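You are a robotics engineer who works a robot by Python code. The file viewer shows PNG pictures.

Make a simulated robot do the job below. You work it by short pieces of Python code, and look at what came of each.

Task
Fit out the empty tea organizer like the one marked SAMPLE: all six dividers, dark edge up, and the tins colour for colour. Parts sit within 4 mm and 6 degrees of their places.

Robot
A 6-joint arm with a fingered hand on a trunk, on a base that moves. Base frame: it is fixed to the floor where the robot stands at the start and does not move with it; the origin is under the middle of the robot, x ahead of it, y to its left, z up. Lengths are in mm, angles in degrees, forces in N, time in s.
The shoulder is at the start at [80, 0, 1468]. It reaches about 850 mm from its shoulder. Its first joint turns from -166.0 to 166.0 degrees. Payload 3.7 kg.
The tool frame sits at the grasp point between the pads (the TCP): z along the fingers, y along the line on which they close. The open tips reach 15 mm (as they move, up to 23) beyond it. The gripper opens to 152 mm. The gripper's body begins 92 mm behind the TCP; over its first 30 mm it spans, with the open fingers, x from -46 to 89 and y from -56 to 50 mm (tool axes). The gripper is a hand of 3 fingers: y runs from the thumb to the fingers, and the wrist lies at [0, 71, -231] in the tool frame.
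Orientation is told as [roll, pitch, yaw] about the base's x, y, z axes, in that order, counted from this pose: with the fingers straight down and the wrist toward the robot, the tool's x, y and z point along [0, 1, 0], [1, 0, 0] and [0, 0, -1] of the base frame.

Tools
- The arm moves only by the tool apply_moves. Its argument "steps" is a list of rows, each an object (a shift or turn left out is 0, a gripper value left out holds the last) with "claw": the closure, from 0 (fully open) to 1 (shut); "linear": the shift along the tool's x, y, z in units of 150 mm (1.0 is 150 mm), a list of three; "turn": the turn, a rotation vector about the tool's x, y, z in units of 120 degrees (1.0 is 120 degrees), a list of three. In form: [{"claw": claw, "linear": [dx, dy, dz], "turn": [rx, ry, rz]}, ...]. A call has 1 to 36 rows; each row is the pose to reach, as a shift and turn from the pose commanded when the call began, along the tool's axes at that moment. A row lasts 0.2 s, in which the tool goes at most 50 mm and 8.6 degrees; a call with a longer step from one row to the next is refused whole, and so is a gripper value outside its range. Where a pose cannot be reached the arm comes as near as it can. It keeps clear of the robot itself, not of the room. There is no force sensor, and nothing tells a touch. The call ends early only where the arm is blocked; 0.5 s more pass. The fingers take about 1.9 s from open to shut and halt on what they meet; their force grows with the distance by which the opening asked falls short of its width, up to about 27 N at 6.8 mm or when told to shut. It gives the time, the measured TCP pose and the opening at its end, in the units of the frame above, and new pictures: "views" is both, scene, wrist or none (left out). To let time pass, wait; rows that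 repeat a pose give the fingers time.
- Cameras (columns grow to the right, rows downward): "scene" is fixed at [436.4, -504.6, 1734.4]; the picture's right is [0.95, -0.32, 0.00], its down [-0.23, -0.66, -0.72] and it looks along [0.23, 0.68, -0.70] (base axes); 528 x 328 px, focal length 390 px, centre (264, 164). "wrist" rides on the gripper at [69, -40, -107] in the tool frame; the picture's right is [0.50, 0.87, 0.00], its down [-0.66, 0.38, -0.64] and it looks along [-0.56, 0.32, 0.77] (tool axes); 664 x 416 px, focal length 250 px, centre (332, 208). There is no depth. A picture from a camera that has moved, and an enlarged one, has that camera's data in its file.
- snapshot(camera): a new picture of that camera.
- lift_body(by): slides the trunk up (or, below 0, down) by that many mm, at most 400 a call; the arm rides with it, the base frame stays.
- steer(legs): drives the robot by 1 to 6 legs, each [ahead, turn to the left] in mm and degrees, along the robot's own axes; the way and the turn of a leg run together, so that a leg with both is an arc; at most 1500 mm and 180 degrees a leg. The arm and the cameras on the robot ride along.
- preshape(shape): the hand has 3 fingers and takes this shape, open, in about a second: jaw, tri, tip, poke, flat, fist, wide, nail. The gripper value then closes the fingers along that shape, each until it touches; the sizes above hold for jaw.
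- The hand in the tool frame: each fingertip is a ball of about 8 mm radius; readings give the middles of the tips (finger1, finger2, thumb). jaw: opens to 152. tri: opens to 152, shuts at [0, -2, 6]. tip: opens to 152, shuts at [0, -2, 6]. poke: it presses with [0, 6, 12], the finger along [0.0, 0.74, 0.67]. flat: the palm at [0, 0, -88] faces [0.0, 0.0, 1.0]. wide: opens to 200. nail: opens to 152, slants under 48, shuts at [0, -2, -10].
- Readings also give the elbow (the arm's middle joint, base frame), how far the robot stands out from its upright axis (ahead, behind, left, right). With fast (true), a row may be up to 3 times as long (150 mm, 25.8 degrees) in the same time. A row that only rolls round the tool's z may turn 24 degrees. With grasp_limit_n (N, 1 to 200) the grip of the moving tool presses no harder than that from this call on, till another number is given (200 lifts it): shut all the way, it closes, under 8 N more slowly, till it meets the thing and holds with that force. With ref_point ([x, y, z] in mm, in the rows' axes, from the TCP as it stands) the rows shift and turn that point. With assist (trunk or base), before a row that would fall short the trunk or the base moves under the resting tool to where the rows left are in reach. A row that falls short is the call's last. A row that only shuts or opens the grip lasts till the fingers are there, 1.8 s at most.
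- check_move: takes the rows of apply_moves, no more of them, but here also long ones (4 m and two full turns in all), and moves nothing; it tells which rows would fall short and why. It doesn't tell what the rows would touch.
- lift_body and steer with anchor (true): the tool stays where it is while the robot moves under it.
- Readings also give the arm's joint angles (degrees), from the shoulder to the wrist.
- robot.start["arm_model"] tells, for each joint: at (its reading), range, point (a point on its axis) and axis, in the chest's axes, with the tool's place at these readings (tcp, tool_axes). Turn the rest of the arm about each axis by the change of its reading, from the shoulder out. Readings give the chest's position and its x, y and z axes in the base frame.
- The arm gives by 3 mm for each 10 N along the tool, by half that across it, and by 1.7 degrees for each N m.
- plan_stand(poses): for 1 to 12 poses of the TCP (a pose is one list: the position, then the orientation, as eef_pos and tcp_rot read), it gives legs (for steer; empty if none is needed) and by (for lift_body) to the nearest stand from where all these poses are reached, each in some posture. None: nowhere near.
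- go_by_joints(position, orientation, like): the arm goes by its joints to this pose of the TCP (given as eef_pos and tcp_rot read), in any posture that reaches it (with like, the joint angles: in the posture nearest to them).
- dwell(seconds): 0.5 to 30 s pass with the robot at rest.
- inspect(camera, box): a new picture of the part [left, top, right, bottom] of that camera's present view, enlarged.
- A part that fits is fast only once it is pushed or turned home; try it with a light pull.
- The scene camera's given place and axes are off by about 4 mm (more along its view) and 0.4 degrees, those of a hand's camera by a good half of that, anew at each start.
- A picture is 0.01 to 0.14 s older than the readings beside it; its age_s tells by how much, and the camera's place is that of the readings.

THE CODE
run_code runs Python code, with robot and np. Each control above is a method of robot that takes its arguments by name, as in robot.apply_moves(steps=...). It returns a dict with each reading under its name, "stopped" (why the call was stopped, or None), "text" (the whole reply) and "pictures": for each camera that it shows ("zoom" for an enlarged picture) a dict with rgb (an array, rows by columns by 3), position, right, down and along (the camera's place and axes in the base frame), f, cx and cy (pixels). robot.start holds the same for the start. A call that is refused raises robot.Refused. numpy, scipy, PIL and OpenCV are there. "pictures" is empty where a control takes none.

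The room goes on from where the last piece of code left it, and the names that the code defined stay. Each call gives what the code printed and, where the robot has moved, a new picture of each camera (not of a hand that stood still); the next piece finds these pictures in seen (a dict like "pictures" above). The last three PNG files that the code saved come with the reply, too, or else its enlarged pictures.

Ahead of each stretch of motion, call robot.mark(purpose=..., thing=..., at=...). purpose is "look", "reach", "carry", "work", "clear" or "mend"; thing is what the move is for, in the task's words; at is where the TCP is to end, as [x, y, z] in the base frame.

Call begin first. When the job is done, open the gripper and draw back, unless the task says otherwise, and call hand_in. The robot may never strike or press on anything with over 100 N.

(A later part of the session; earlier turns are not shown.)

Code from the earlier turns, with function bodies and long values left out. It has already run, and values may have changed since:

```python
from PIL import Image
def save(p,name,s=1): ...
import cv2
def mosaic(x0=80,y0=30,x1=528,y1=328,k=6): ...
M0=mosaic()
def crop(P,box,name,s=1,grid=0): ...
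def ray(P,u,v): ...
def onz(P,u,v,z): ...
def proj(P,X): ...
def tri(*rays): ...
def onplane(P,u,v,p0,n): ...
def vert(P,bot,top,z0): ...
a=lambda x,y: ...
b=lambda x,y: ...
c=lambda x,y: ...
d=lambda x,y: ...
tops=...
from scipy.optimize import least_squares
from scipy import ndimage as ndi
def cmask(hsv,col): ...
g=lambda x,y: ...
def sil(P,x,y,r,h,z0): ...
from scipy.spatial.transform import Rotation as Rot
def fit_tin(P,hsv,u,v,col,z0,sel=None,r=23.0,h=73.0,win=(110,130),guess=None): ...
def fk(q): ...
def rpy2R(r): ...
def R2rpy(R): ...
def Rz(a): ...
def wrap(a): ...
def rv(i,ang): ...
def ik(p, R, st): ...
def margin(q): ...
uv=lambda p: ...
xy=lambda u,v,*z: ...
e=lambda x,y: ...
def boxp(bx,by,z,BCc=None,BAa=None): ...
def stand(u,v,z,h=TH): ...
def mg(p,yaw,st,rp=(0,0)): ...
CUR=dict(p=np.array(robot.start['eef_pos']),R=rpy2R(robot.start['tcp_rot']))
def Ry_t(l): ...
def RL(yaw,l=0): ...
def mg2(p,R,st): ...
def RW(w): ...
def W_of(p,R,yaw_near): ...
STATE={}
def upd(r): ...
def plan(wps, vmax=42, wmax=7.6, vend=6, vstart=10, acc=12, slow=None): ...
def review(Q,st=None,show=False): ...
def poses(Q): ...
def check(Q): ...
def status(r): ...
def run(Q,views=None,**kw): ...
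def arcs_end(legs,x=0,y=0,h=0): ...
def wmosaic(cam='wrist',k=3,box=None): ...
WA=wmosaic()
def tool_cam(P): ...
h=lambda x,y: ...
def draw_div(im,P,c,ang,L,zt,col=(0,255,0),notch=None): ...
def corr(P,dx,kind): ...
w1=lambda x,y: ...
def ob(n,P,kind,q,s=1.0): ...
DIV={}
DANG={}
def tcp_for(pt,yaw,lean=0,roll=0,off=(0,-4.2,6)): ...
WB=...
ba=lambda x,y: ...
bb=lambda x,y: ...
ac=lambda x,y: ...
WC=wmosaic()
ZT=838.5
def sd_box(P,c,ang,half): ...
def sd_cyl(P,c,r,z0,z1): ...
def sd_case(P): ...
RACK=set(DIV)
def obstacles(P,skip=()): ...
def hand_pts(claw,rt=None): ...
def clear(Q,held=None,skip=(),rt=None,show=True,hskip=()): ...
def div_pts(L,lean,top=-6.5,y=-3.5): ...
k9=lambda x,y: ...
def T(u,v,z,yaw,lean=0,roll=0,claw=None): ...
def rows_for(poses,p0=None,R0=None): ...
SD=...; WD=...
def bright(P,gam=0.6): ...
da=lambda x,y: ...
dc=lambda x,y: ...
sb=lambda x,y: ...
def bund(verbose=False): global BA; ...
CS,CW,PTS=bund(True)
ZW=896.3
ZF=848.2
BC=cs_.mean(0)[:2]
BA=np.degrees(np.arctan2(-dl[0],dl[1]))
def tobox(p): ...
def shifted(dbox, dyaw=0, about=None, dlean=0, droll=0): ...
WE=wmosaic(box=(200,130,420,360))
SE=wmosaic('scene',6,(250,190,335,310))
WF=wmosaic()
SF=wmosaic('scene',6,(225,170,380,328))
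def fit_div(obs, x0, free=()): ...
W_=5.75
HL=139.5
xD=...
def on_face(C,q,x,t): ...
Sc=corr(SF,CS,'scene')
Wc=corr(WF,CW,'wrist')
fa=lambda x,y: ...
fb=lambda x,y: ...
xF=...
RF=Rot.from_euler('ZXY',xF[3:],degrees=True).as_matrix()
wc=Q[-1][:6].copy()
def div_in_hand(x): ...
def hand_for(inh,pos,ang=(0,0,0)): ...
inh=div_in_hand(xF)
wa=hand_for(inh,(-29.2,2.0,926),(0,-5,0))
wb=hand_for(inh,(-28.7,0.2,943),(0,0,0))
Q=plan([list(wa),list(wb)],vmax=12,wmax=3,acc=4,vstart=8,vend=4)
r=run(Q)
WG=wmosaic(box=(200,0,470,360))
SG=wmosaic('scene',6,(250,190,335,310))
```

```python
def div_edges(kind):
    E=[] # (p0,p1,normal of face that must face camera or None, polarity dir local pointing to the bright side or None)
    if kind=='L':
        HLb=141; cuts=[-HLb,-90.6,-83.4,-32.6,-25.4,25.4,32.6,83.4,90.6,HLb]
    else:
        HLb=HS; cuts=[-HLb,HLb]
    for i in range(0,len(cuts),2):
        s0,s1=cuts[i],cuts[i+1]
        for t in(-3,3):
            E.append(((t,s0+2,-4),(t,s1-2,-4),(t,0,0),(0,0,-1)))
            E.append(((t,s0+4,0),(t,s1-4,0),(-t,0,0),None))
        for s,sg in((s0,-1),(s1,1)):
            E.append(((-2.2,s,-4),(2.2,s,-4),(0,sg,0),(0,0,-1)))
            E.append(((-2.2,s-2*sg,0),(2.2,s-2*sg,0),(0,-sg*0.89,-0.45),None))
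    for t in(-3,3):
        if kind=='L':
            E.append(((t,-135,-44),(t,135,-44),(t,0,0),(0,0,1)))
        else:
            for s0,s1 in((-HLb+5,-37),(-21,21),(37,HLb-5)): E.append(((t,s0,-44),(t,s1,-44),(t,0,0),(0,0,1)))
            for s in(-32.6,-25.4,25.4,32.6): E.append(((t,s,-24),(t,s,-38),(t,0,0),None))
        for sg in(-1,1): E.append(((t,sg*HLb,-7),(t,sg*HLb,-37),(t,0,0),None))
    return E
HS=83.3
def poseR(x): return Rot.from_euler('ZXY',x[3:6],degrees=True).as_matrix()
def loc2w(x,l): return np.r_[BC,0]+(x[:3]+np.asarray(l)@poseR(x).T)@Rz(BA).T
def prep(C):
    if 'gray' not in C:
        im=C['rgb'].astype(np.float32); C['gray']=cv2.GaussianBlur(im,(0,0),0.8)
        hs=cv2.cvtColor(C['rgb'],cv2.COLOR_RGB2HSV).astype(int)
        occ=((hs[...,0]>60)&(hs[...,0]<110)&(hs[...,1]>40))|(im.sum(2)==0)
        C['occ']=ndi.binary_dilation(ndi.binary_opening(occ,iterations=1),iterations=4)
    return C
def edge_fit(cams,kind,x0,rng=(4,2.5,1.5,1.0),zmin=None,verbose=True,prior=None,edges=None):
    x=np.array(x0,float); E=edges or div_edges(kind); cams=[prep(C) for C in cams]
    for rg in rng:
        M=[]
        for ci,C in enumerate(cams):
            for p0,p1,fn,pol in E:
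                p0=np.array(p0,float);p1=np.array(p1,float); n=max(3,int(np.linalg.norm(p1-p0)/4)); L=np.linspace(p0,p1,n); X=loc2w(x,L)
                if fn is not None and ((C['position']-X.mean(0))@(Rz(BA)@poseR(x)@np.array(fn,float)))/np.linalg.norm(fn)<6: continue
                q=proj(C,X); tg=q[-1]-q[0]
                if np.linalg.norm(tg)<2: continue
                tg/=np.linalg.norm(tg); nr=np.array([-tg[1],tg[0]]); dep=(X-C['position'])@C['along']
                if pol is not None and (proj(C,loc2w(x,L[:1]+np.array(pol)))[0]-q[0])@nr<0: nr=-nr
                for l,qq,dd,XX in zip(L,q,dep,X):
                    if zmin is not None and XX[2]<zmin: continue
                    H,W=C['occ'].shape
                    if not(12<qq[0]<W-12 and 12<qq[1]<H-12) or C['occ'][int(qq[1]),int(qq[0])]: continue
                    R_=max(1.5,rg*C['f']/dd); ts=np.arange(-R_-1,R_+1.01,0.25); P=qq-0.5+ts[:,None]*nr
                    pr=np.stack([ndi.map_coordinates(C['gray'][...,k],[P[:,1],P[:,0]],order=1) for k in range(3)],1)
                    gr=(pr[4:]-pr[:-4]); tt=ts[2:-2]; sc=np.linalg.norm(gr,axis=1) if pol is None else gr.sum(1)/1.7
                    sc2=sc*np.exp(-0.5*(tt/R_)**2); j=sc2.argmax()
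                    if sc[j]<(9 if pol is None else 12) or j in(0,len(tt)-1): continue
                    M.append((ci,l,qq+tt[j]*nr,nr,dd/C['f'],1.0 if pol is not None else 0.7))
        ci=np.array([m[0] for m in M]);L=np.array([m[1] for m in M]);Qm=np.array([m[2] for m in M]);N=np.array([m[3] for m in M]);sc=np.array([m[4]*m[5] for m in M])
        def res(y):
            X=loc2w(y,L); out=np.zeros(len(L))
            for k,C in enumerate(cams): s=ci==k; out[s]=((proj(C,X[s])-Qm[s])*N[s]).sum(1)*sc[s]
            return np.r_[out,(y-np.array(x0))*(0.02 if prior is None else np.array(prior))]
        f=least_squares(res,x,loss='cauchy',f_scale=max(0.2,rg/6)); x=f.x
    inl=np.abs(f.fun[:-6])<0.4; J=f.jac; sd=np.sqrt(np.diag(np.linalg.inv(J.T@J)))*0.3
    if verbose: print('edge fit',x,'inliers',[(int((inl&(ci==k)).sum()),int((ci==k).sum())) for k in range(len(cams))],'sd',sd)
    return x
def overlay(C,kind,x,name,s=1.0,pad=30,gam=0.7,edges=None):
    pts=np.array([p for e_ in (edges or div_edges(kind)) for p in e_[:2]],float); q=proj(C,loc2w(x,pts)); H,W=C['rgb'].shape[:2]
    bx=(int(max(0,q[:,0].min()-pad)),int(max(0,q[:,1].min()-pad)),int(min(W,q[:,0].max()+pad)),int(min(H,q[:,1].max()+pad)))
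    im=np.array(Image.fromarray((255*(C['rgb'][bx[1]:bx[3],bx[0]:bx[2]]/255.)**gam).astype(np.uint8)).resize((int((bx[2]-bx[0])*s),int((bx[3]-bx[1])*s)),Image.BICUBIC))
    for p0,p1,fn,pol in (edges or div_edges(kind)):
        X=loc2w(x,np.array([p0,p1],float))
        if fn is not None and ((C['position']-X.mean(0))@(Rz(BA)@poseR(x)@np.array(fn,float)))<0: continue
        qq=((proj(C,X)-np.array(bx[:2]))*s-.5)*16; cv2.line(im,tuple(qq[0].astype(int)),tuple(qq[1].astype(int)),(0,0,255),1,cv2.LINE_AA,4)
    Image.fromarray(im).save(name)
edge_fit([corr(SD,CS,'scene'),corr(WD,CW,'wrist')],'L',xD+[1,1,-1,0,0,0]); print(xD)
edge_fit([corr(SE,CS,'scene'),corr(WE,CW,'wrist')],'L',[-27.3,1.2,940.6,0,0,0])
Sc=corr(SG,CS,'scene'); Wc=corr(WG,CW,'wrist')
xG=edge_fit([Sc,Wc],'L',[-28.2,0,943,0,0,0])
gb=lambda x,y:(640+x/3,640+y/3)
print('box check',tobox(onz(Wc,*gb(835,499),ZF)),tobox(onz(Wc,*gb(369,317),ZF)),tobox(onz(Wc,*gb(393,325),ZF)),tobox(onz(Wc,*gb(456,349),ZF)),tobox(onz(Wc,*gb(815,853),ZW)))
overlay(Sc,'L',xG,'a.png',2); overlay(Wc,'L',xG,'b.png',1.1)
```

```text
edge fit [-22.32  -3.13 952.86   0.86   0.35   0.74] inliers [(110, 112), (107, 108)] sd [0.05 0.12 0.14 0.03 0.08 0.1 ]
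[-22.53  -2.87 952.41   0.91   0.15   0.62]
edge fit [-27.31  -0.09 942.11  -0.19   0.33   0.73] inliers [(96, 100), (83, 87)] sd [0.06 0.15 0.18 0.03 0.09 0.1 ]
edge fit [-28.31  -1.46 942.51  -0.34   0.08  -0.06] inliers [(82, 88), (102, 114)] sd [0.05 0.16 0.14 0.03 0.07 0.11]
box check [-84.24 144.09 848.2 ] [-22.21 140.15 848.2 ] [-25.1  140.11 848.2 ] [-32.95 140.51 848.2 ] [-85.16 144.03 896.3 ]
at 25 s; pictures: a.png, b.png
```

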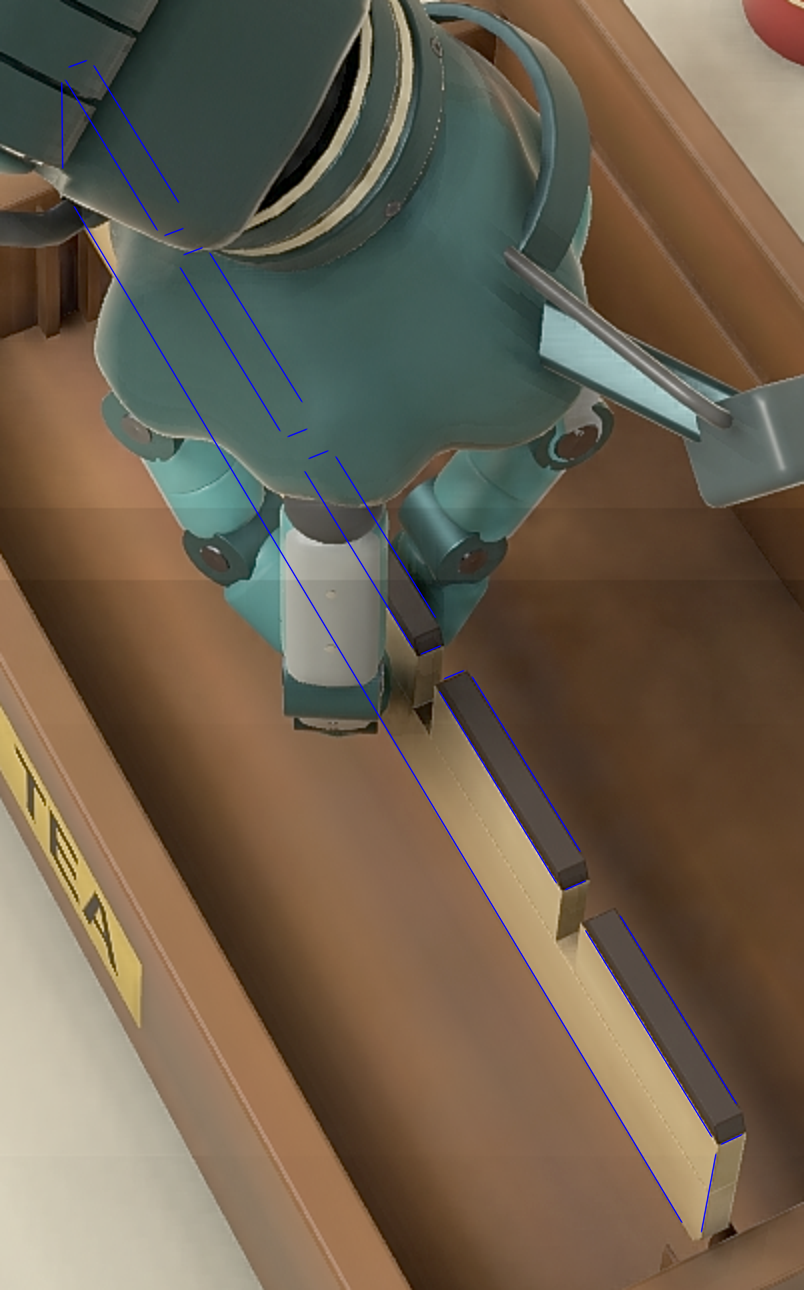

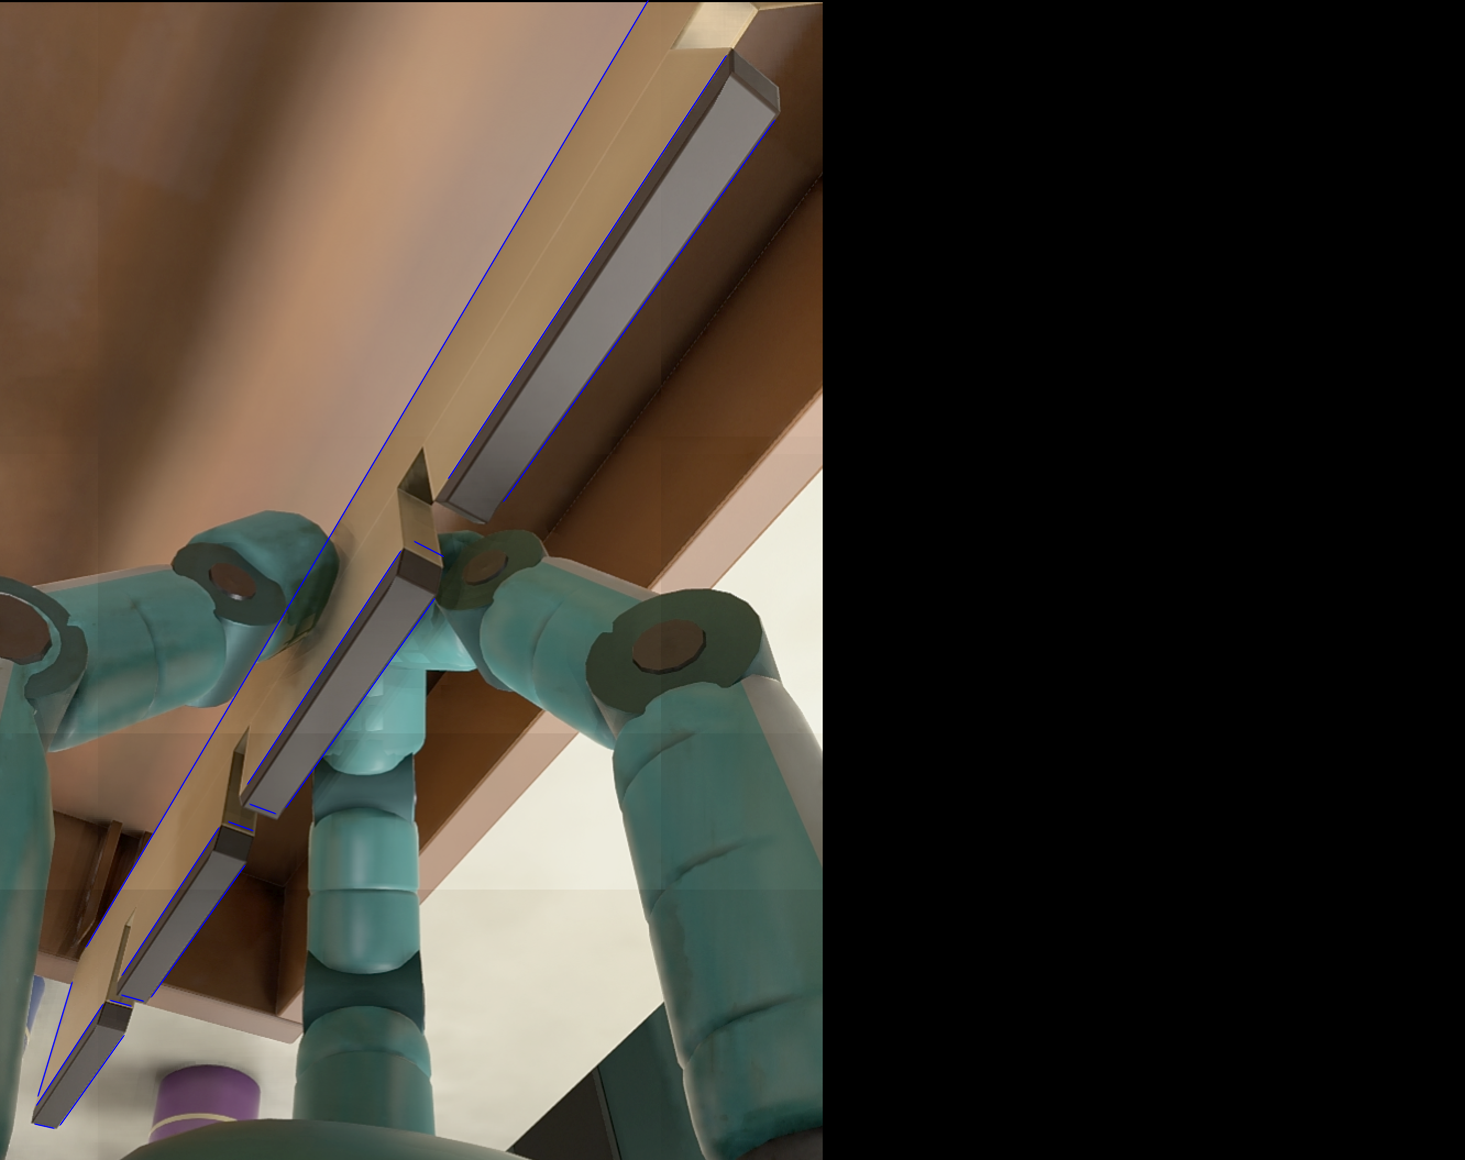

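```python
for n,P in dict(A=WA,B=WB,C=WC,D=WD,E=WE,F=WF,G=WG).items():
    t=tool_cam(P); print(n,t['position'],(t['along']*100),(t['right']*100))
def shift_between(A,B,box):
    f=lambda P:cv2.cvtColor(P['rgb'][box[1]:box[3],box[0]:box[2]],cv2.COLOR_RGB2GRAY).astype(np.float32)
    x,y=f(A),f(B); w=cv2.createHanningWindow(x.shape[::-1],cv2.CV_32F); M=np.eye(2,3,dtype=np.float32)
    try: cc,M=cv2.findTransformECC(x,y,M,cv2.MOTION_TRANSLATION); return np.r_[M[:,2],cc]
    except Exception as e: return None
SG2=wmosaic('scene',6,(225,170,380,328))
for bx in [(1710,1830,1800,1960),(2110,1620,2210,1770),(1415,1280,1480,1400)]: print(shift_between(M0,SG2,bx))
edge_fit([Sc],'L',xG,prior=[0.02,0.02,2,.02,2,.02]); edge_fit([Wc],'L',xG+[0,1.5,0,0,0,0])
```

```text
A [  69.23  -40.51 -104.29] [-55.96  32.1   76.42] [49.88 86.68  0.11]
B [  69.73  -39.75 -107.21] [-55.83  32.08  76.51] [50.09 86.55  0.26]
C [  69.76  -39.85 -107.2 ] [-55.83  32.08  76.51] [50.07 86.56  0.23]
D [  67.75  -41.05 -104.3 ] [-55.53  32.35  76.62] [50.23 86.47 -0.11]
E [  68.41  -40.22 -104.6 ] [-55.83  32.13  76.49] [49.98 86.61  0.09]
F [  69.    -40.36 -106.12] [-55.89  32.    76.49] [49.77 86.74  0.08]
G [  69.09  -40.26 -105.79] [-55.86  32.16  76.46] [49.87 86.68 -0.02]
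[0.2  0.21 0.99]
[ 0.03 -0.09  0.98]
[ 0.17 -0.06  1.  ]
edge fit [-28.47  -1.89 942.5   -0.37  -0.47   0.15] inliers [(84, 88)] sd [0.11 0.16 0.15 0.08 0.18 0.14]
edge fit [-28.51   0.3  941.93  -0.32   0.07  -0.25] inliers [(114, 118)] sd [0.25 0.5  0.75 0.09 0.28 0.15]
at 25 s; pictures: 252_zoom.png, 253_zoom.png, 254_zoom.png
```

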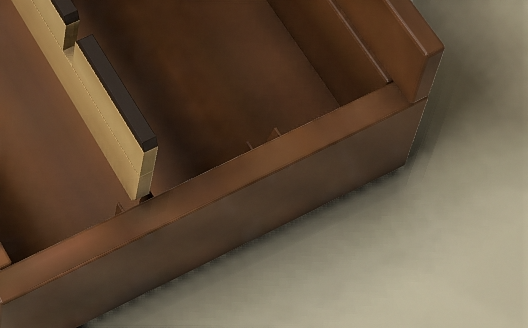

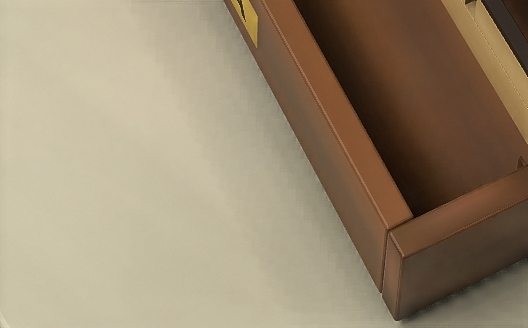

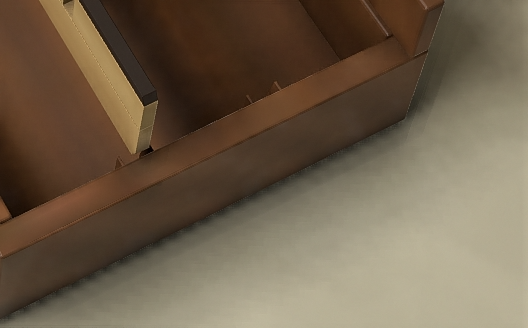

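```python
def box_edges(hl=142,hw=84,zf=None,zw=None,zh=933.3,th=12):
    zf=ZF if zf is None else zf; zw=ZW if zw is None else zw; bv=0.3; E=[]
    for sg in(-1,1):
        for x0,x1 in((-hw+3,-38),(-19,19),(38,hw-3)): E.append(((x0,sg*hl,zf),(x1,sg*hl,zf),(0,-sg,0),None))     # floor at end walls
        E.append(((sg*hw,-hl+4,zf),(sg*hw,hl-4,zf),(-sg,0,0),None))                                            # floor at long walls
        E.append(((-hw-8,sg*(hl+th-bv),zw-bv),(hw-2,sg*(hl+th-bv),zw-bv),(0,-sg,0),None))                       # outer rim silhouettes
        E.append(((-hw+3,sg*(hl+bv),zw-bv),(hw-3,sg*(hl+bv),zw-bv),(0,sg,0),None))                              # inner rim silhouette (near wall)
        for s2 in(-1,1): E.append(((s2*hw,sg*hl,zf+4),(s2*hw,sg*hl,zw-5),(0,-sg,0),None))
    E.append(((-hw-th+bv,-hl,zw-bv),(-hw-th+bv,hl,zw-bv),(1,0,0),None))
    E.append(((-hw-bv,-hl+4,zw-bv),(-hw-bv,hl-4,zw-bv),(-1,0,0),None))
    E.append(((hw+th-bv,-hl-8,zh-bv),(hw+th-bv,hl+8,zh-bv),(-1,0,0),None))
    return E
def ray_hits_box(o,X,c,R,half,eps=1.0):
    oo=(o-c)@R; dd=(X-o)@R; n=np.linalg.norm(dd); dd=dd/n
    with np.errstate(divide='ignore',invalid='ignore'):
        t1=(-np.array(half)-oo)/dd; t2=(np.array(half)-oo)/dd
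    tn=np.minimum(t1,t2).max(); tf=np.maximum(t1,t2).min()
    return tn<tf and 0<tn<n-eps
def occluders(xs=()):
    Rb=Rz(BA); zc=(ZT+ZW)/2; hz=(ZW-ZT)/2
    O=[(boxp(-90,0,zc),Rb,(5.3,153,hz-.7)),(boxp(90,0,zc),Rb,(5.3,153,hz-.7)),(boxp(0,148,zc),Rb,(95,5.3,hz-.7)),(boxp(0,-148,zc),Rb,(95,5.3,hz-.7)),(boxp(91.3,0,915),Rb,(4,153,17.5))]
    for kind,x in xs: O.append((loc2w(x,[0,0,-22]),Rb@poseR(x),(4.5,142 if kind=='L' else HS+1,23.5)))
    return O
def measure_edges(C,E,towld,Rloc,rg,occ=(),thr=(9,12),step=4):
    C=prep(C); M=[]; H,W=C['occ'].shape
    for ei,(p0,p1,fn,pol) in enumerate(E):
        p0=np.array(p0,float);p1=np.array(p1,float); n=max(3,int(np.linalg.norm(p1-p0)/step)); L=np.linspace(p0,p1,n); X=towld(L)
        if fn is not None and ((C['position']-X.mean(0))@(Rloc@np.array(fn,float)))/np.linalg.norm(fn)<6: continue
        dep=(X-C['position'])@C['along']; ok=dep>30
        if ok.sum()<2: continue
        L=L[ok];X=X[ok];dep=dep[ok]; q=proj(C,X); tg=q[-1]-q[0]
        if np.linalg.norm(tg)<2: continue
        tg/=np.linalg.norm(tg); nr=np.array([-tg[1],tg[0]])
        if pol is not None and (proj(C,towld(L[:1]+np.array(pol)))[0]-q[0])@nr<0: nr=-nr
        for l,qq,dd,XX in zip(L,q,dep,X):
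            if not(12<qq[0]<W-12 and 12<qq[1]<H-12) or C['occ'][int(qq[1]),int(qq[0])]: continue
            if any(ray_hits_box(C['position'],XX,*o_) for o_ in occ): continue
            R_=max(1.5,rg*C['f']/dd); ts=np.arange(-R_-1,R_+1.01,0.25); pr=0
            for sh in(-1.5,0,1.5):
                P=qq-0.5+ts[:,None]*nr+sh*tg
                pr=pr+np.stack([ndi.map_coordinates(C['gray'][...,k],[P[:,1],P[:,0]],order=1) for k in range(3)],1)/3
            gr=(pr[4:]-pr[:-4]); tt=ts[2:-2]; sc=np.linalg.norm(gr,axis=1) if pol is None else gr.sum(1)/1.7
            j=(sc*np.exp(-0.5*(tt/R_)**2)).argmax()
            if sc[j]<(thr[0] if pol is None else thr[1]) or j in(0,len(tt)-1): continue
            M.append((l,qq+tt[j]*nr,nr,dd/C['f']*(1.0 if pol is not None else 0.7),ei))
    return [np.array([m[k] for m in M]) for k in range(5)]
b2w=lambda L:np.r_[BC,0]+np.asarray(L)@Rz(BA).T
# refine the box in the first scene picture
Mc=corr(M0,CS,'scene'); par=np.array([0,0,0,142,84,ZF,933.3])
for rg in(2,1.2):
    E0=box_edges(par[3],par[4],par[5],None,par[6]); tw=lambda L,p=par:b2w(np.asarray(L)@Rz(p[2]).T+[p[0],p[1],0])
    L,Qm,N,sc,ei=measure_edges(Mc,E0,tw,Rz(BA),rg,occluders(),thr=(4,12))
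    al=np.array([np.linalg.norm(l-np.array(E0[e_][0]))/np.linalg.norm(np.array(E0[e_][1])-np.array(E0[e_][0])) for l,e_ in zip(L,ei)])
    def res(p):
        E1=box_edges(p[3],p[4],p[5],None,p[6]); A=np.array([E1[e_][0] for e_ in ei],float);B=np.array([E1[e_][1] for e_ in ei],float)
        return np.r_[((proj(Mc,tw(A+(B-A)*al[:,None],p))-Qm)*N).sum(1)*sc,(p[6]-933.3)*.3]
    f=least_squares(res,par,loss='cauchy',f_scale=.2); par=f.x; print(par,len(L),{int(e_):round(float(np.median(f.fun[:-1][ei==e_])),2) for e_ in set(ei)})
```

```text
[ -0.24   0.18   0.07 141.76  83.52 848.15 933.85] 324 {5: -0.0, 8: 0.06, 9: -0.01, 10: 0.04, 11: 0.01, 12: -0.01, 15: -0.65, 17: -0.0, 18: -0.0}
[ -0.24   0.19   0.07 141.78  83.52 848.07 933.79] 321 {5: -0.0, 8: 0.04, 9: -0.02, 10: 0.02, 11: 0.01, 12: 0.01, 15: -0.58, 17: -0.0, 18: -0.0}
at 25 s; pictures: none, as the robot has not moved
```

```python
BC=boxp(0,0.19,0)[:2]; HLI=141.8; HWI=83.7
BE=box_edges(HLI,HWI,848.1,None,933.7)
PLACEDX=[]
def joint_fit(Sraw,Wraw,kind,x0,rng=(3.5,2,1.2,1.0),zmin=None,verbose=True,use_div=True):
    x=np.array(x0,float); cw=np.array(CW); E=div_edges(kind); Sc=prep(corr(Sraw,CS,'scene')) if Sraw is not None else None; prep(Wraw)
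    for rg in rng:
        Wc=corr(Wraw,cw,'wrist'); occB=occluders(PLACEDX+([(kind,x)] if use_div else [])); occD=occluders(PLACEDX)
        sets=[]
        if use_div:
            if Sc is not None: sets.append(('S',None,measure_edges(Sc,E,lambda L:loc2w(x,L),Rz(BA)@poseR(x),rg,occD)))
            sets.append(('W',None,measure_edges(Wc,E,lambda L:loc2w(x,L),Rz(BA)@poseR(x),rg,occD)))
        sets.append(('W',b2w,measure_edges(Wc,BE,b2w,Rz(BA),rg,occB,thr=(4,12),step=3)))
        for j,(kk,xx) in enumerate(PLACEDX):
            tw=(lambda L,xx=xx:loc2w(xx,L)); Ej=[e_ for e_ in div_edges(kk) if e_[0][2]>-10 and e_[1][2]>-10]
            sets.append(('W',tw,measure_edges(Wc,Ej,tw,Rz(BA)@poseR(xx),rg,occluders([p for i,p in enumerate(PLACEDX) if i!=j]+([(kind,x)] if use_div else [])),step=8)))
        sets=[s for s in sets if len(s[2][0])]
        def res(y):
            Wc=corr(Wraw,y[6:],'wrist'); out=[]
            for c_,tw,(L,Qm,N,sc,ei) in sets:
                X=loc2w(y[:6],L) if tw is None else tw(L)
                out.append(((proj(Sc if c_=='S' else Wc,X)-Qm)*N).sum(1)*sc)
            out.append((y[:6]-np.array(x0))*0.02); out.append((y[6:]-CW)*np.array([.15,.15,.15,1.2,1.2,1.2]))
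            return np.concatenate(out)
        f=least_squares(res,np.r_[x,cw],loss='cauchy',f_scale=max(0.2,rg/6)); x=f.x[:6]; cw=f.x[6:]
    if verbose:
        i=0;inf=[]
        for s in sets: n=len(s[2][0]); inf.append((s[0],int((np.abs(f.fun[i:i+n])<.35).sum()),n)); i+=n
        sd=np.sqrt(np.diag(np.linalg.inv(f.jac.T@f.jac)))*0.3
        print('div',x,'sd',sd[:6],'\n   cam',cw,inf)
    return x,cw
_=joint_fit(SD,WD,'L',xD); _=joint_fit(SE,WE,'L',[-27.3,0.5,941.5,0,0,0])
xG,cwG=joint_fit(SG,WG,'L',xG)
```

```text
div [-22.24  -3.36 952.95   0.72   0.24   0.68] sd [0.08 0.15 0.2  0.03 0.07 0.1 ] 
   cam [ 2.18  0.64 -1.4  -0.16 -0.02  0.23] [('S', 109, 112), ('W', 107, 108), ('W', 237, 251)]
div [-27.25  -0.33 941.93  -0.25   0.14   0.74] sd [0.17 0.25 0.4  0.05 0.12 0.12] 
   cam [ 3.04  0.21 -1.22 -0.31  0.03  0.13] [('S', 101, 104), ('W', 88, 89), ('W', 55, 57)]
div [-28.18  -1.56 941.72  -0.34  -0.32   0.1 ] sd [0.16 0.25 0.36 0.05 0.12 0.12] 
   cam [ 2.72  0.38  0.1  -0.34  0.06  0.12] [('S', 83, 85), ('W', 115, 119), ('W', 71, 74)]
at 25 s; pictures: none, as the robot has not moved
```

```python
def snap(kind_box=(240,185,365,320)):
    return wmosaic('scene',6,kind_box),wmosaic()
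def div_move(x,target,ang=(0.05,0,0)):
    return list(hand_for(div_in_hand(x),target,ang))
xG[1]=-1.7
w=div_move(xG,(-28.65,0,939.5),(0.05,-0.1,0.1)); print(np.array(w)-CUR['w'])
Q=plan([w],vmax=4,wmax=1,vstart=2,vend=2,acc=2); r=run(Q)
S_,W1=snap(); xH,_=joint_fit(S_,W1,'L',[-28.65,0,939.5,0,0,0])
edge_fit([corr(S_,CS,'scene')],'L',xH,prior=[0.02,0.02,2,.02,2,.02]); crop(bright(S_),(1820,1700,1940,1830),'a.png',5)
```

```text
[-0.68  1.67 -2.21  0.39 -0.22 -0.  ]
t 25.3 pos [658.2, -4.7, 917.9] rot [3.2, 0.5, -173.1] w 9.6 q [77.2, 16.5, 0.0, 80.6, 37.1, -80.2, 108.1] chest [327.1, 330.4, 1468.1] stopped None
div [-28.77  -0.08 939.37   0.08  -0.29  -0.03] sd [0.1  0.18 0.21 0.04 0.09 0.11] 
   cam [ 3.67  0.17 -1.13 -0.21 -0.03  0.3 ] [('S', 92, 94), ('W', 116, 120), ('W', 203, 222)]
edge fit [-28.84  -0.07 939.36   0.13  -0.33   0.02] inliers [(94, 95)] sd [0.12 0.16 0.15 0.07 0.14 0.15]
at 25 s; pictures: scene, wrist, a.png
```

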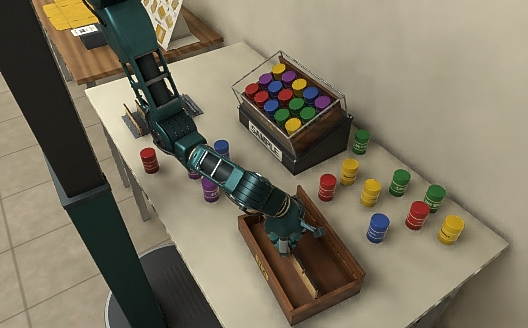

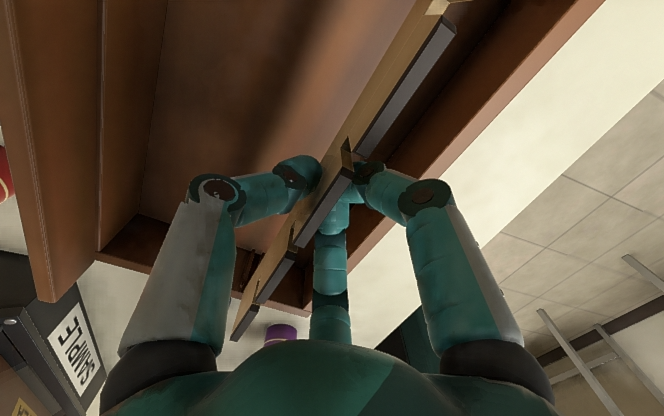

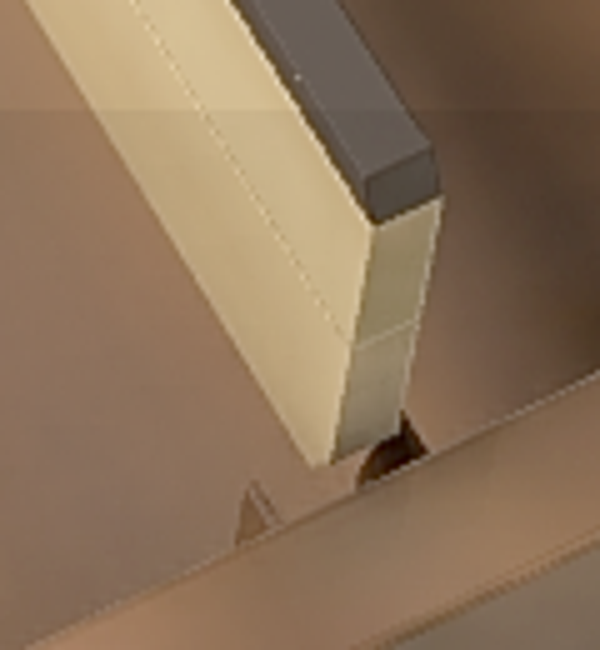

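```python
def run(Q,views=None,gain=0.4,**kw):
    nch=int(np.ceil(len(Q)/36)); r=None
    for C in np.array_split(Q,nch):
        k=dict(kw)
        if views: k['views']=views
        r=robot.apply_moves(steps=rows_for(poses(C)),**k); wc=C[-1][:6].copy(); CUR['w']=wc.copy(); CUR['claw']=float(C[-1][6]); upd(r)
        e=CUR['w']-wc; err=np.linalg.norm(e[:3]); STATE['err']=e; STATE['meas']=CUR['w'].copy()
        print('t',r['clock'],'pos',r['eef_pos'],'err',e.round(1),'w',r['gripper_width'],'q',np.round(r['joint angles']),'zc',r['chest position'][2],'stopped',r['stopped'])
        if r['stopped']: print('!!',r['text']); break
        g_=gain if (err<3.5 or np.linalg.norm(C[-1][:3]-C[0][:3])>150) else 0
        CUR['w']=wc+g_*e; CUR['p']=CUR['w'][:3].copy(); CUR['R']=RW(CUR['w'])
        if err>8: print('!!',err,r['text']); break
    return r
w=div_move(xH,(-28.65,0,921),(0.05,0,0)); w0=div_move(xH,(-28.65,0,936),(0.05,0,0))
Q=plan([w0,w],vmax=7,wmax=1,vstart=3,vend=4,acc=2); r=run(Q)
S_,W1=snap(); xI,_=joint_fit(S_,W1,'L',[-28.65,0,921,0,0,0]); crop(bright(S_),(1820,1700,1940,1830),'a.png',3)
```

```text
t 26.4 pos [656.9, -5.5, 901.3] err [-1.4 -1.   1.8  0.   0.3  0. ] w 9.6 q [ 77.  17.   0.  76.  38. -77. 106.] zc 1468.1 stopped None
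div [-29.29   0.27 920.85   0.09  -0.19   0.01] sd [0.09 0.18 0.2  0.04 0.09 0.12] 
   cam [ 2.56  1.4  -1.84 -0.18 -0.03  0.26] [('S', 85, 88), ('W', 114, 116), ('W', 171, 190)]
at 26 s; pictures: scene, wrist, a.png
```

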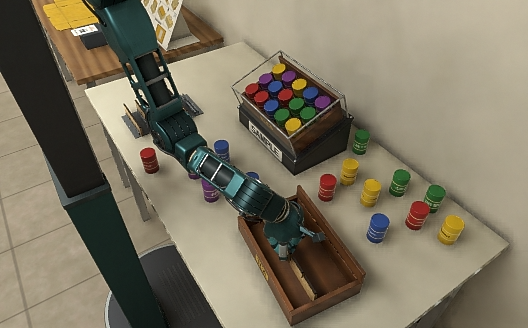

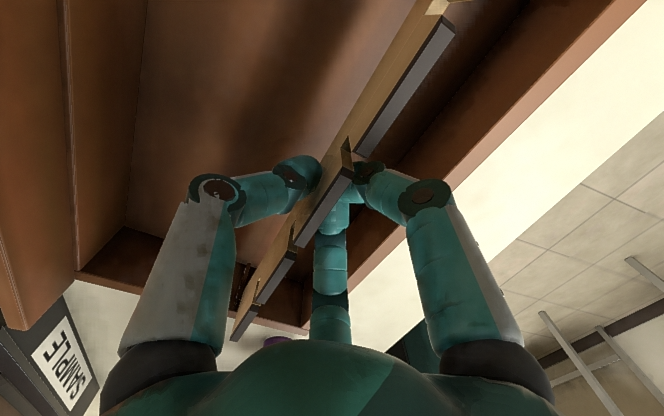

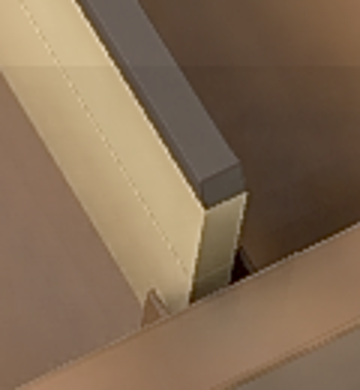

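```python
w=div_move(xI,(-28.2,-0.2,891.2),(0.05,0.1,0))
Q=plan([w],vmax=8,wmax=1,vstart=4,vend=3,acc=2); r=run(Q)
S_,W1=snap(); xJ,_=joint_fit(S_,W1,'L',[-28.65,0,892.2,0,0,0]); crop(bright(S_,.75),(1500,1250,2000,1900),'a.png',1.3)
```

```text
t 27.8 pos [657.5, -4.9, 871.3] err [-1.4  0.2  0.7 -0.2  0.2  0.2] w 9.6 q [ 77.  18.   0.  68.  39. -72. 101.] zc 1468.2 stopped None
div [-28.42   0.64 892.66   0.09  -0.14  -0.19] sd [0.1  0.18 0.17 0.04 0.09 0.09] 
   cam [ 3.93  0.31 -1.61 -0.17  0.    0.29] [('S', 81, 83), ('W', 143, 148), ('W', 179, 201)]
at 28 s; pictures: scene, wrist, a.png
```

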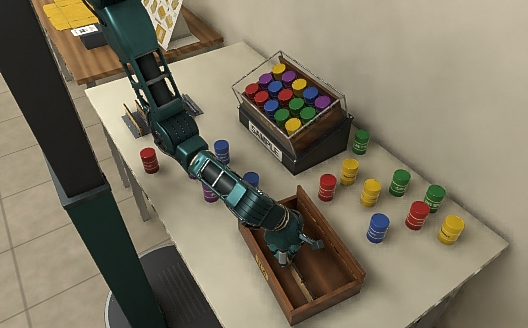

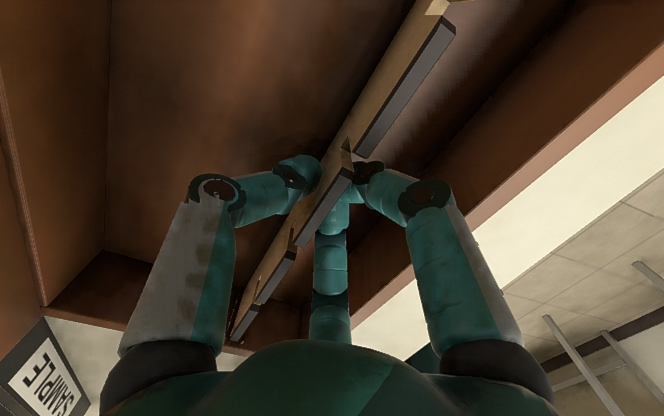

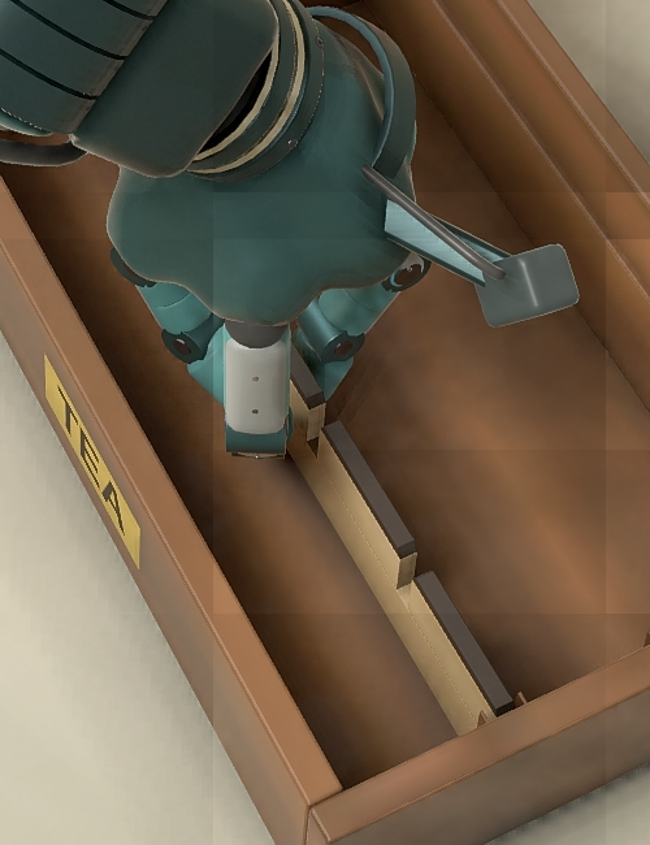

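```python
PLACEDX=[('L',xJ.copy())]; PLACED=[((-28.5,0),[3,141,22])]
Mc=corr(M0,CS,'scene'); ZD=886.3
for k,v in tops.items():
    p=np.array([onz(Mc,*q,ZD) for q in v]); A=p[:2].mean(0);B=p[2:].mean(0)
    DIV[k]=((A+B)/2)[:2]; DANG[k]=np.degrees(np.arctan2(-(A-B)[0],(A-B)[1]))
print(DIV,DANG)
robot.mark(purpose='clear',thing='long divider',at=(CUR['p']+[0,0,50]).tolist())
r=robot.apply_moves(steps=[dict(claw=0.835)]); CUR['claw']=0.835; print(r['gripper_width'],r['fingertips'],r['clock'])
G=tcp_for([*DIV['L1'],ZD-13],14.7,10,off=(0,-4.8,6)); print(G,uv(G))
w=CUR['w']
wps=[[w[0],w[1],w[2]+36,w[3],w[4],w[5]],T(648,-140,945,-184,6,0),T(685,10,958,-168,8,-4),T(705,130,958,-148,10,-10),T(705,250,958,-120,10,-14),T(680,370,958,-84,10,-13),T(660,500,950,-36,10,-8),[G[0],G[1],G[2]+42,14.7,10,0]]
Q=plan(wps,vstart=10); review(Q); clear(Q)
if check(Q):
    robot.mark(purpose='reach',thing='second long divider',at=G.tolist())
    r=run(Q,gain=0.7)
    W2=wmosaic(); S2=wmosaic('scene',6,(240,185,365,320))
    x2=edge_fit([corr(S2,CS,'scene')],'L',xJ,zmin=885,prior=[0.02,0.02,1,.02,1,1])
    def rack_pose(k): return np.r_[tobox(np.r_[DIV[k],ZD]),DANG[k]-BA,0,0]
    xr=edge_fit([corr(W2,CW,'wrist')],'L',rack_pose('L1'),zmin=856,prior=[0.02,0.02,1,.02,2,.5]); print(boxp(*xr[:3]),DIV['L1'])
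    overlay(corr(W2,CW,'wrist'),'L',xr,'a.png',0.7)
```

```text
{'s1': array([349.74, 711.  ]), 's2': array([392.5 , 722.11]), 's3': array([435.15, 733.17]), 'L1': array([477.82, 743.81]), 's4': array([520.14, 755.81]), 'L2': array([563.01, 766.  ])} {'s1': np.float64(14.486487958802341), 's2': np.float64(14.515827435497654), 's3': np.float64(14.581863276661), 'L1': np.float64(14.632144150626653), 's4': np.float64(14.643418492281311), 'L2': np.float64(14.680219939117881)}
26.1 [[17.6, 10.0, 5.3], [-16.8, 10.5, 6.4], [-0.2, -21.3, 6.2]] 29.1
[482.73 744.02 879.21] [656.73 596.03 879.21]
rows 31 min margin 3.6 at 30 min j2 -18.2
clear: [('hand-div0', 3.3, 1), ('hand-front', 18.6, 0), ('hand-L1', 20.4, 30), ('hand-table', 22.2, 0), ('hand-B1', 27.4, 13), ('hand-s4', 28.4, 30), ('hand-B2', 29.5, 8)]
check: every row is in reach
t 35.8 pos [482.5, 744.2, 924.5] err [-0.2  0.2  3.3 -0.2  0.3 -0.2] w 25.5 q [ -53.   18.    0.   79.   40. -112.   59.] zc 1468.1 stopped None
edge fit [-28.56   0.71 892.64   0.02  -0.19  -8.37] inliers [(125, 128)] sd [0.13 0.22 0.3  0.06 0.15 1.61]
edge fit [-125.14  765.22  886.12    7.96    0.04   -4.86] inliers [(99, 101)] sd [0.12 0.11 0.24 0.04 0.13 1.75]
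[476.97 743.74 886.12] [477.82 743.81]
at 36 s; pictures: scene, wrist, a.png
```

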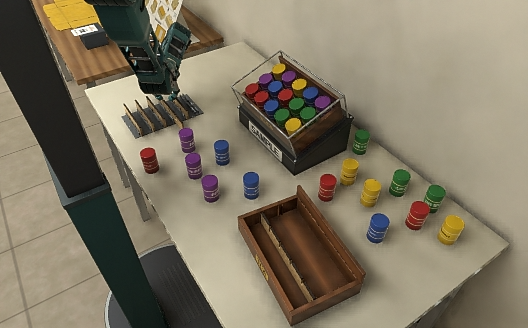

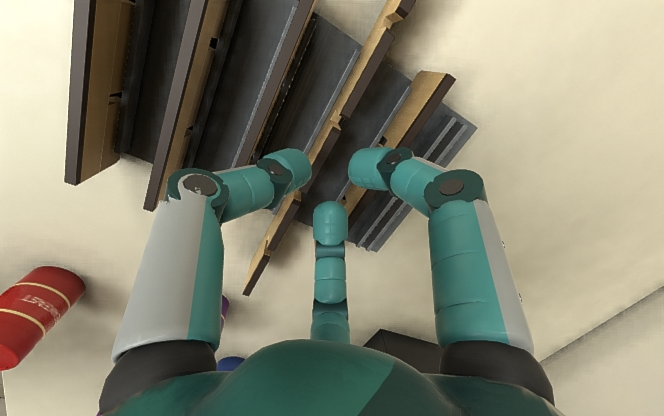

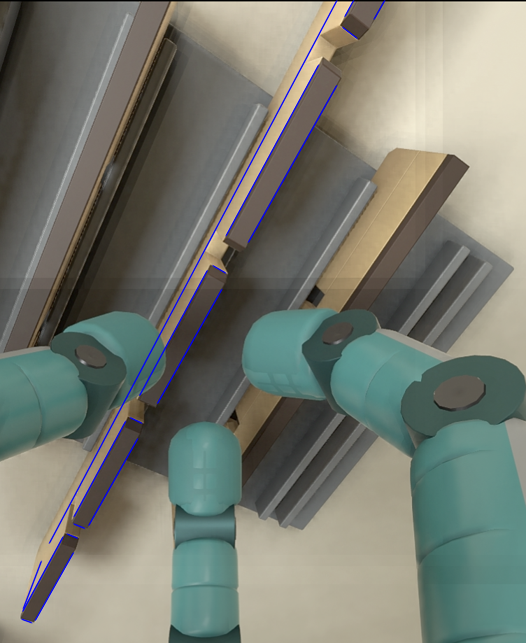

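```python
G=tcp_for([477.4,743.8,ZD-14],14.7,10,off=(0,-4.8,6))
Q=plan([[*G,14.7,10,0]],vmax=16,acc=5,vstart=8,vend=5); review(Q); clear(Q)
r=run(Q)
if np.linalg.norm(STATE['err'][:3])<3.5:
    r=robot.apply_moves(steps=[dict(claw=1.0)]); CUR['claw']=1.0; print(r['gripper_width'],r['fingertips'],r['clock'])
    W2=wmosaic(); xr=edge_fit([corr(W2,CW,'wrist')],'L',rack_pose('L1'),zmin=856,prior=[0.02,0.02,.5,.02,2,2]); inh=div_in_hand(xr); print(inh[0])
    RACK.discard('L1'); HELD=div_pts(282,10,top=-8.5,y=-5)
    p0=CUR['p']; u0,v0=uv(p0)[:2]
    H1=tcp_for(boxp(29.1,0,0),BA-180-0.7,10,off=(0.6,-5.5,0)); H1[2]=943
    wps=[[p0[0],p0[1],p0[2]+30,14.6,10,0],T(u0-1,v0-3,931,-3,10,-1),T(652,550,956,-42,10,-8),T(650,450,968,-90,10,-12),T(685,340,971,-126,10,-16),T(712,237,971,-152,10,-17),T(706,110,971,-172,10,-10),T(698,-75,969,-185,10,-2),[*H1,BA-180-0.7,10,0]]
    Q=plan(wps,vstart=6); review(Q); s=clear(Q,HELD)
    print('case',min(sd_case(w[:3]+HELD@RW(w).T).min() for w in Q)); check(Q)
```

```text
rows 4 min margin 5.1 at 0 min j2 18.2
clear: [('hand-s3', 1.7, 3), ('hand-L1', 3.2, 3), ('hand-s4', 8.2, 3), ('hand-table', 22.2, 3), ('hand-s2', 38.1, 3), ('hand-s1', 76.5, 3), ('hand-case', 98.4, 1)]
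t 36.9 pos [484.5, 744.5, 878.6] err [ 2.2  0.5  0.4 -0.2  0.3 -0.1] w 25.5 q [ -53.   19.    0.   68.   38. -104.   52.] zc 1468.1 stopped None
7.4 [[7.2, 4.4, 6.8], [-10.7, 6.5, 6.4], [0.6, -15.3, 6.0]] 38.2
edge fit [-124.21  765.27  885.71    8.35   -0.06    0.01] inliers [(96, 97)] sd [0.18 0.23 0.5  0.06 0.19 0.15]
[ 2.31 -5.2  -7.05]
rows 34 min margin 4.3 at 2 min j2 -13.5
clear: [('hand-s3', 7.1, 0), ('held-table', 8.1, 0), ('hand-s4', 10.3, 0), ('held-left', 11.0, 33), ('held-right', 11.1, 33), ('held-B2', 21.0, 30), ('held-P1', 22.2, 22)]
case 28.360580749992693
check: every row is in reach
at 38 s; pictures: scene, wrist, 377_zoom.png, 378_zoom.png, 379_zoom.png
```

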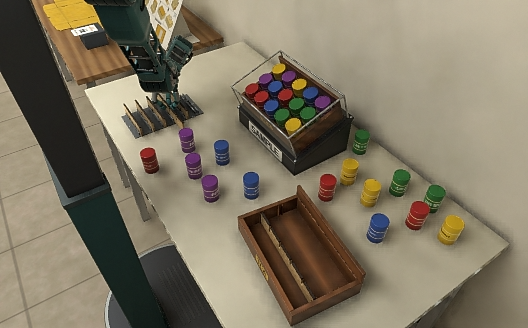

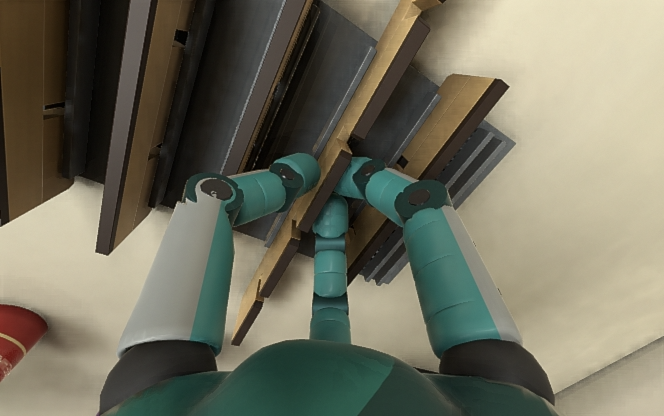

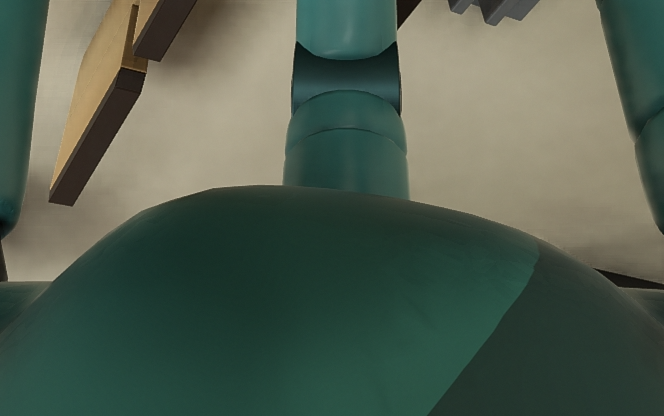

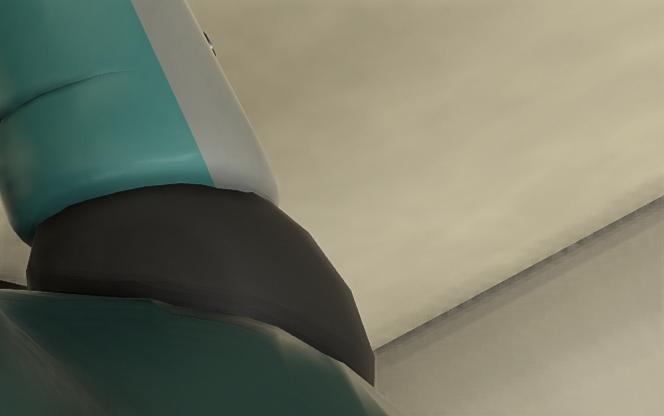

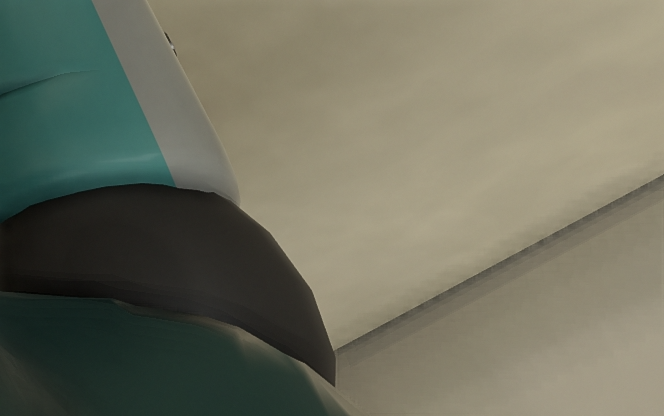

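```python
H1=tcp_for(boxp(29.1,0,0),BA-180-0.7,10,off=(2.3,-5.4,0)); H1[2]=943; wps[-1]=[*H1,BA-180-0.7,10,0]
Q=plan(wps,vstart=6)
robot.mark(purpose='carry',thing='second long divider',at=[H1[0],H1[1],885])
r=run(Q,gain=0.7)
def guess(inh):
    R=Rz(BA).T@CUR['R']@inh[1]; return np.r_[tobox(CUR['p']+CUR['R']@inh[0]),Rot.from_matrix(R).as_euler('ZXY',degrees=True)]
def guess_sym(inh):
    x=guess(inh)
    if abs(x[3])>135: x[3]=wrap(x[3]+180); x[4]*=-1; x[5]*=-1
    return x
S_,W1=snap(); x0=guess_sym(inh); print(x0); xK,cw=joint_fit(S_,W1,'L',x0,rng=(5,3,2,1.2,1))
overlay(corr(S_,CS,'scene'),'L',xK,'a.png',1.2); overlay(corr(W1,cw,'wrist'),'L',xK,'b.png',0.6)
```

```text
t 45.5 pos [715.2, 2.9, 945.1] err [ 0.5 -0.8  2.1  0.2 -0.1 -0.4] w 8.8 q [ 67.  17.   0.  85.  30. -74. 116.] zc 1468.1 stopped None
[ 29.25   0.61 951.79  -0.11   0.25   0.23]
div [ 30.22   0.96 953.54  -0.51  -0.37   0.77] sd [0.1  0.14 0.2  0.03 0.06 0.1 ] 
   cam [ 3.8   0.73 -0.65 -0.19 -0.07  0.15] [('S', 121, 122), ('W', 106, 108), ('W', 193, 212), ('W', 39, 41)]
at 46 s; pictures: scene, wrist, a.png, b.png
```

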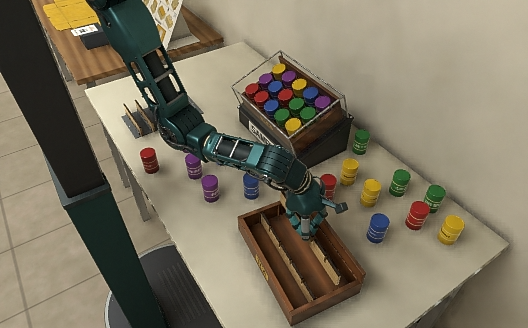

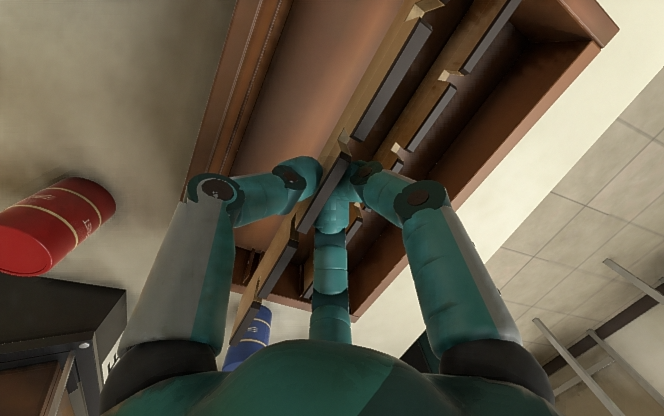

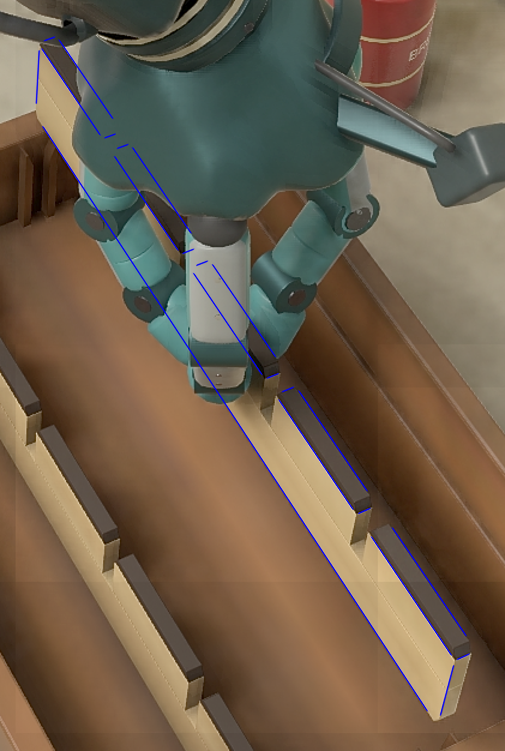

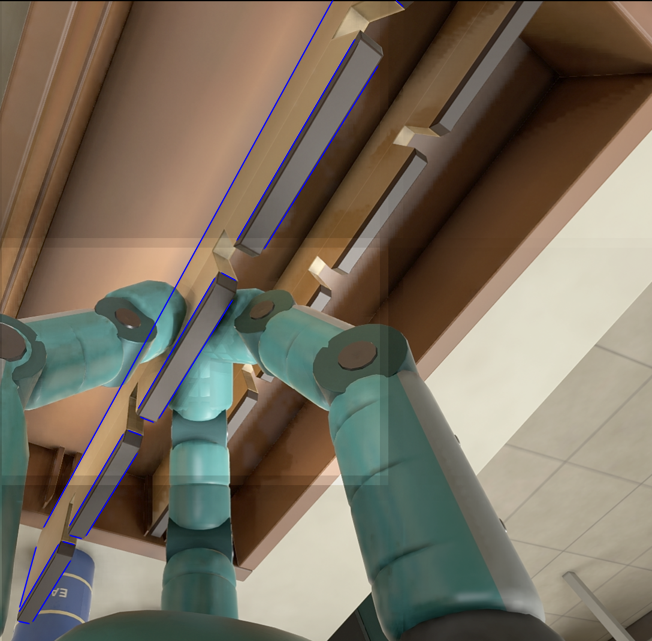

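```python
w=div_move(xK,(29.1,0.1,940.3),(0.05,0,0)); w0=div_move(xK,(29.2,0.2,946),(0,0,0.1))
Q=plan([w0,w],vmax=7,wmax=1,vstart=4,vend=3,acc=2); r=run(Q)
S_,W1=snap(); xK,cw=joint_fit(S_,W1,'L',[29.1,0.1,940.3,0,0,0]); crop(bright(S_),(1940,1620,2080,1770),'a.png',3)
```

```text
t 46.6 pos [715.3, 3.0, 931.6] err [ 1.2  0.8  0.4  0.   0.2 -0.2] w 8.8 q [ 68.  17.   0.  83.  31. -72. 114.] zc 1468.1 stopped None
div [ 29.67   1.64 940.4    0.02  -0.22   0.05] sd [0.09 0.13 0.19 0.03 0.06 0.1 ] 
   cam [ 2.67  0.83 -0.77 -0.19 -0.03  0.07] [('S', 118, 119), ('W', 108, 110), ('W', 208, 221), ('W', 39, 40)]
at 47 s; pictures: scene, wrist, a.png
```

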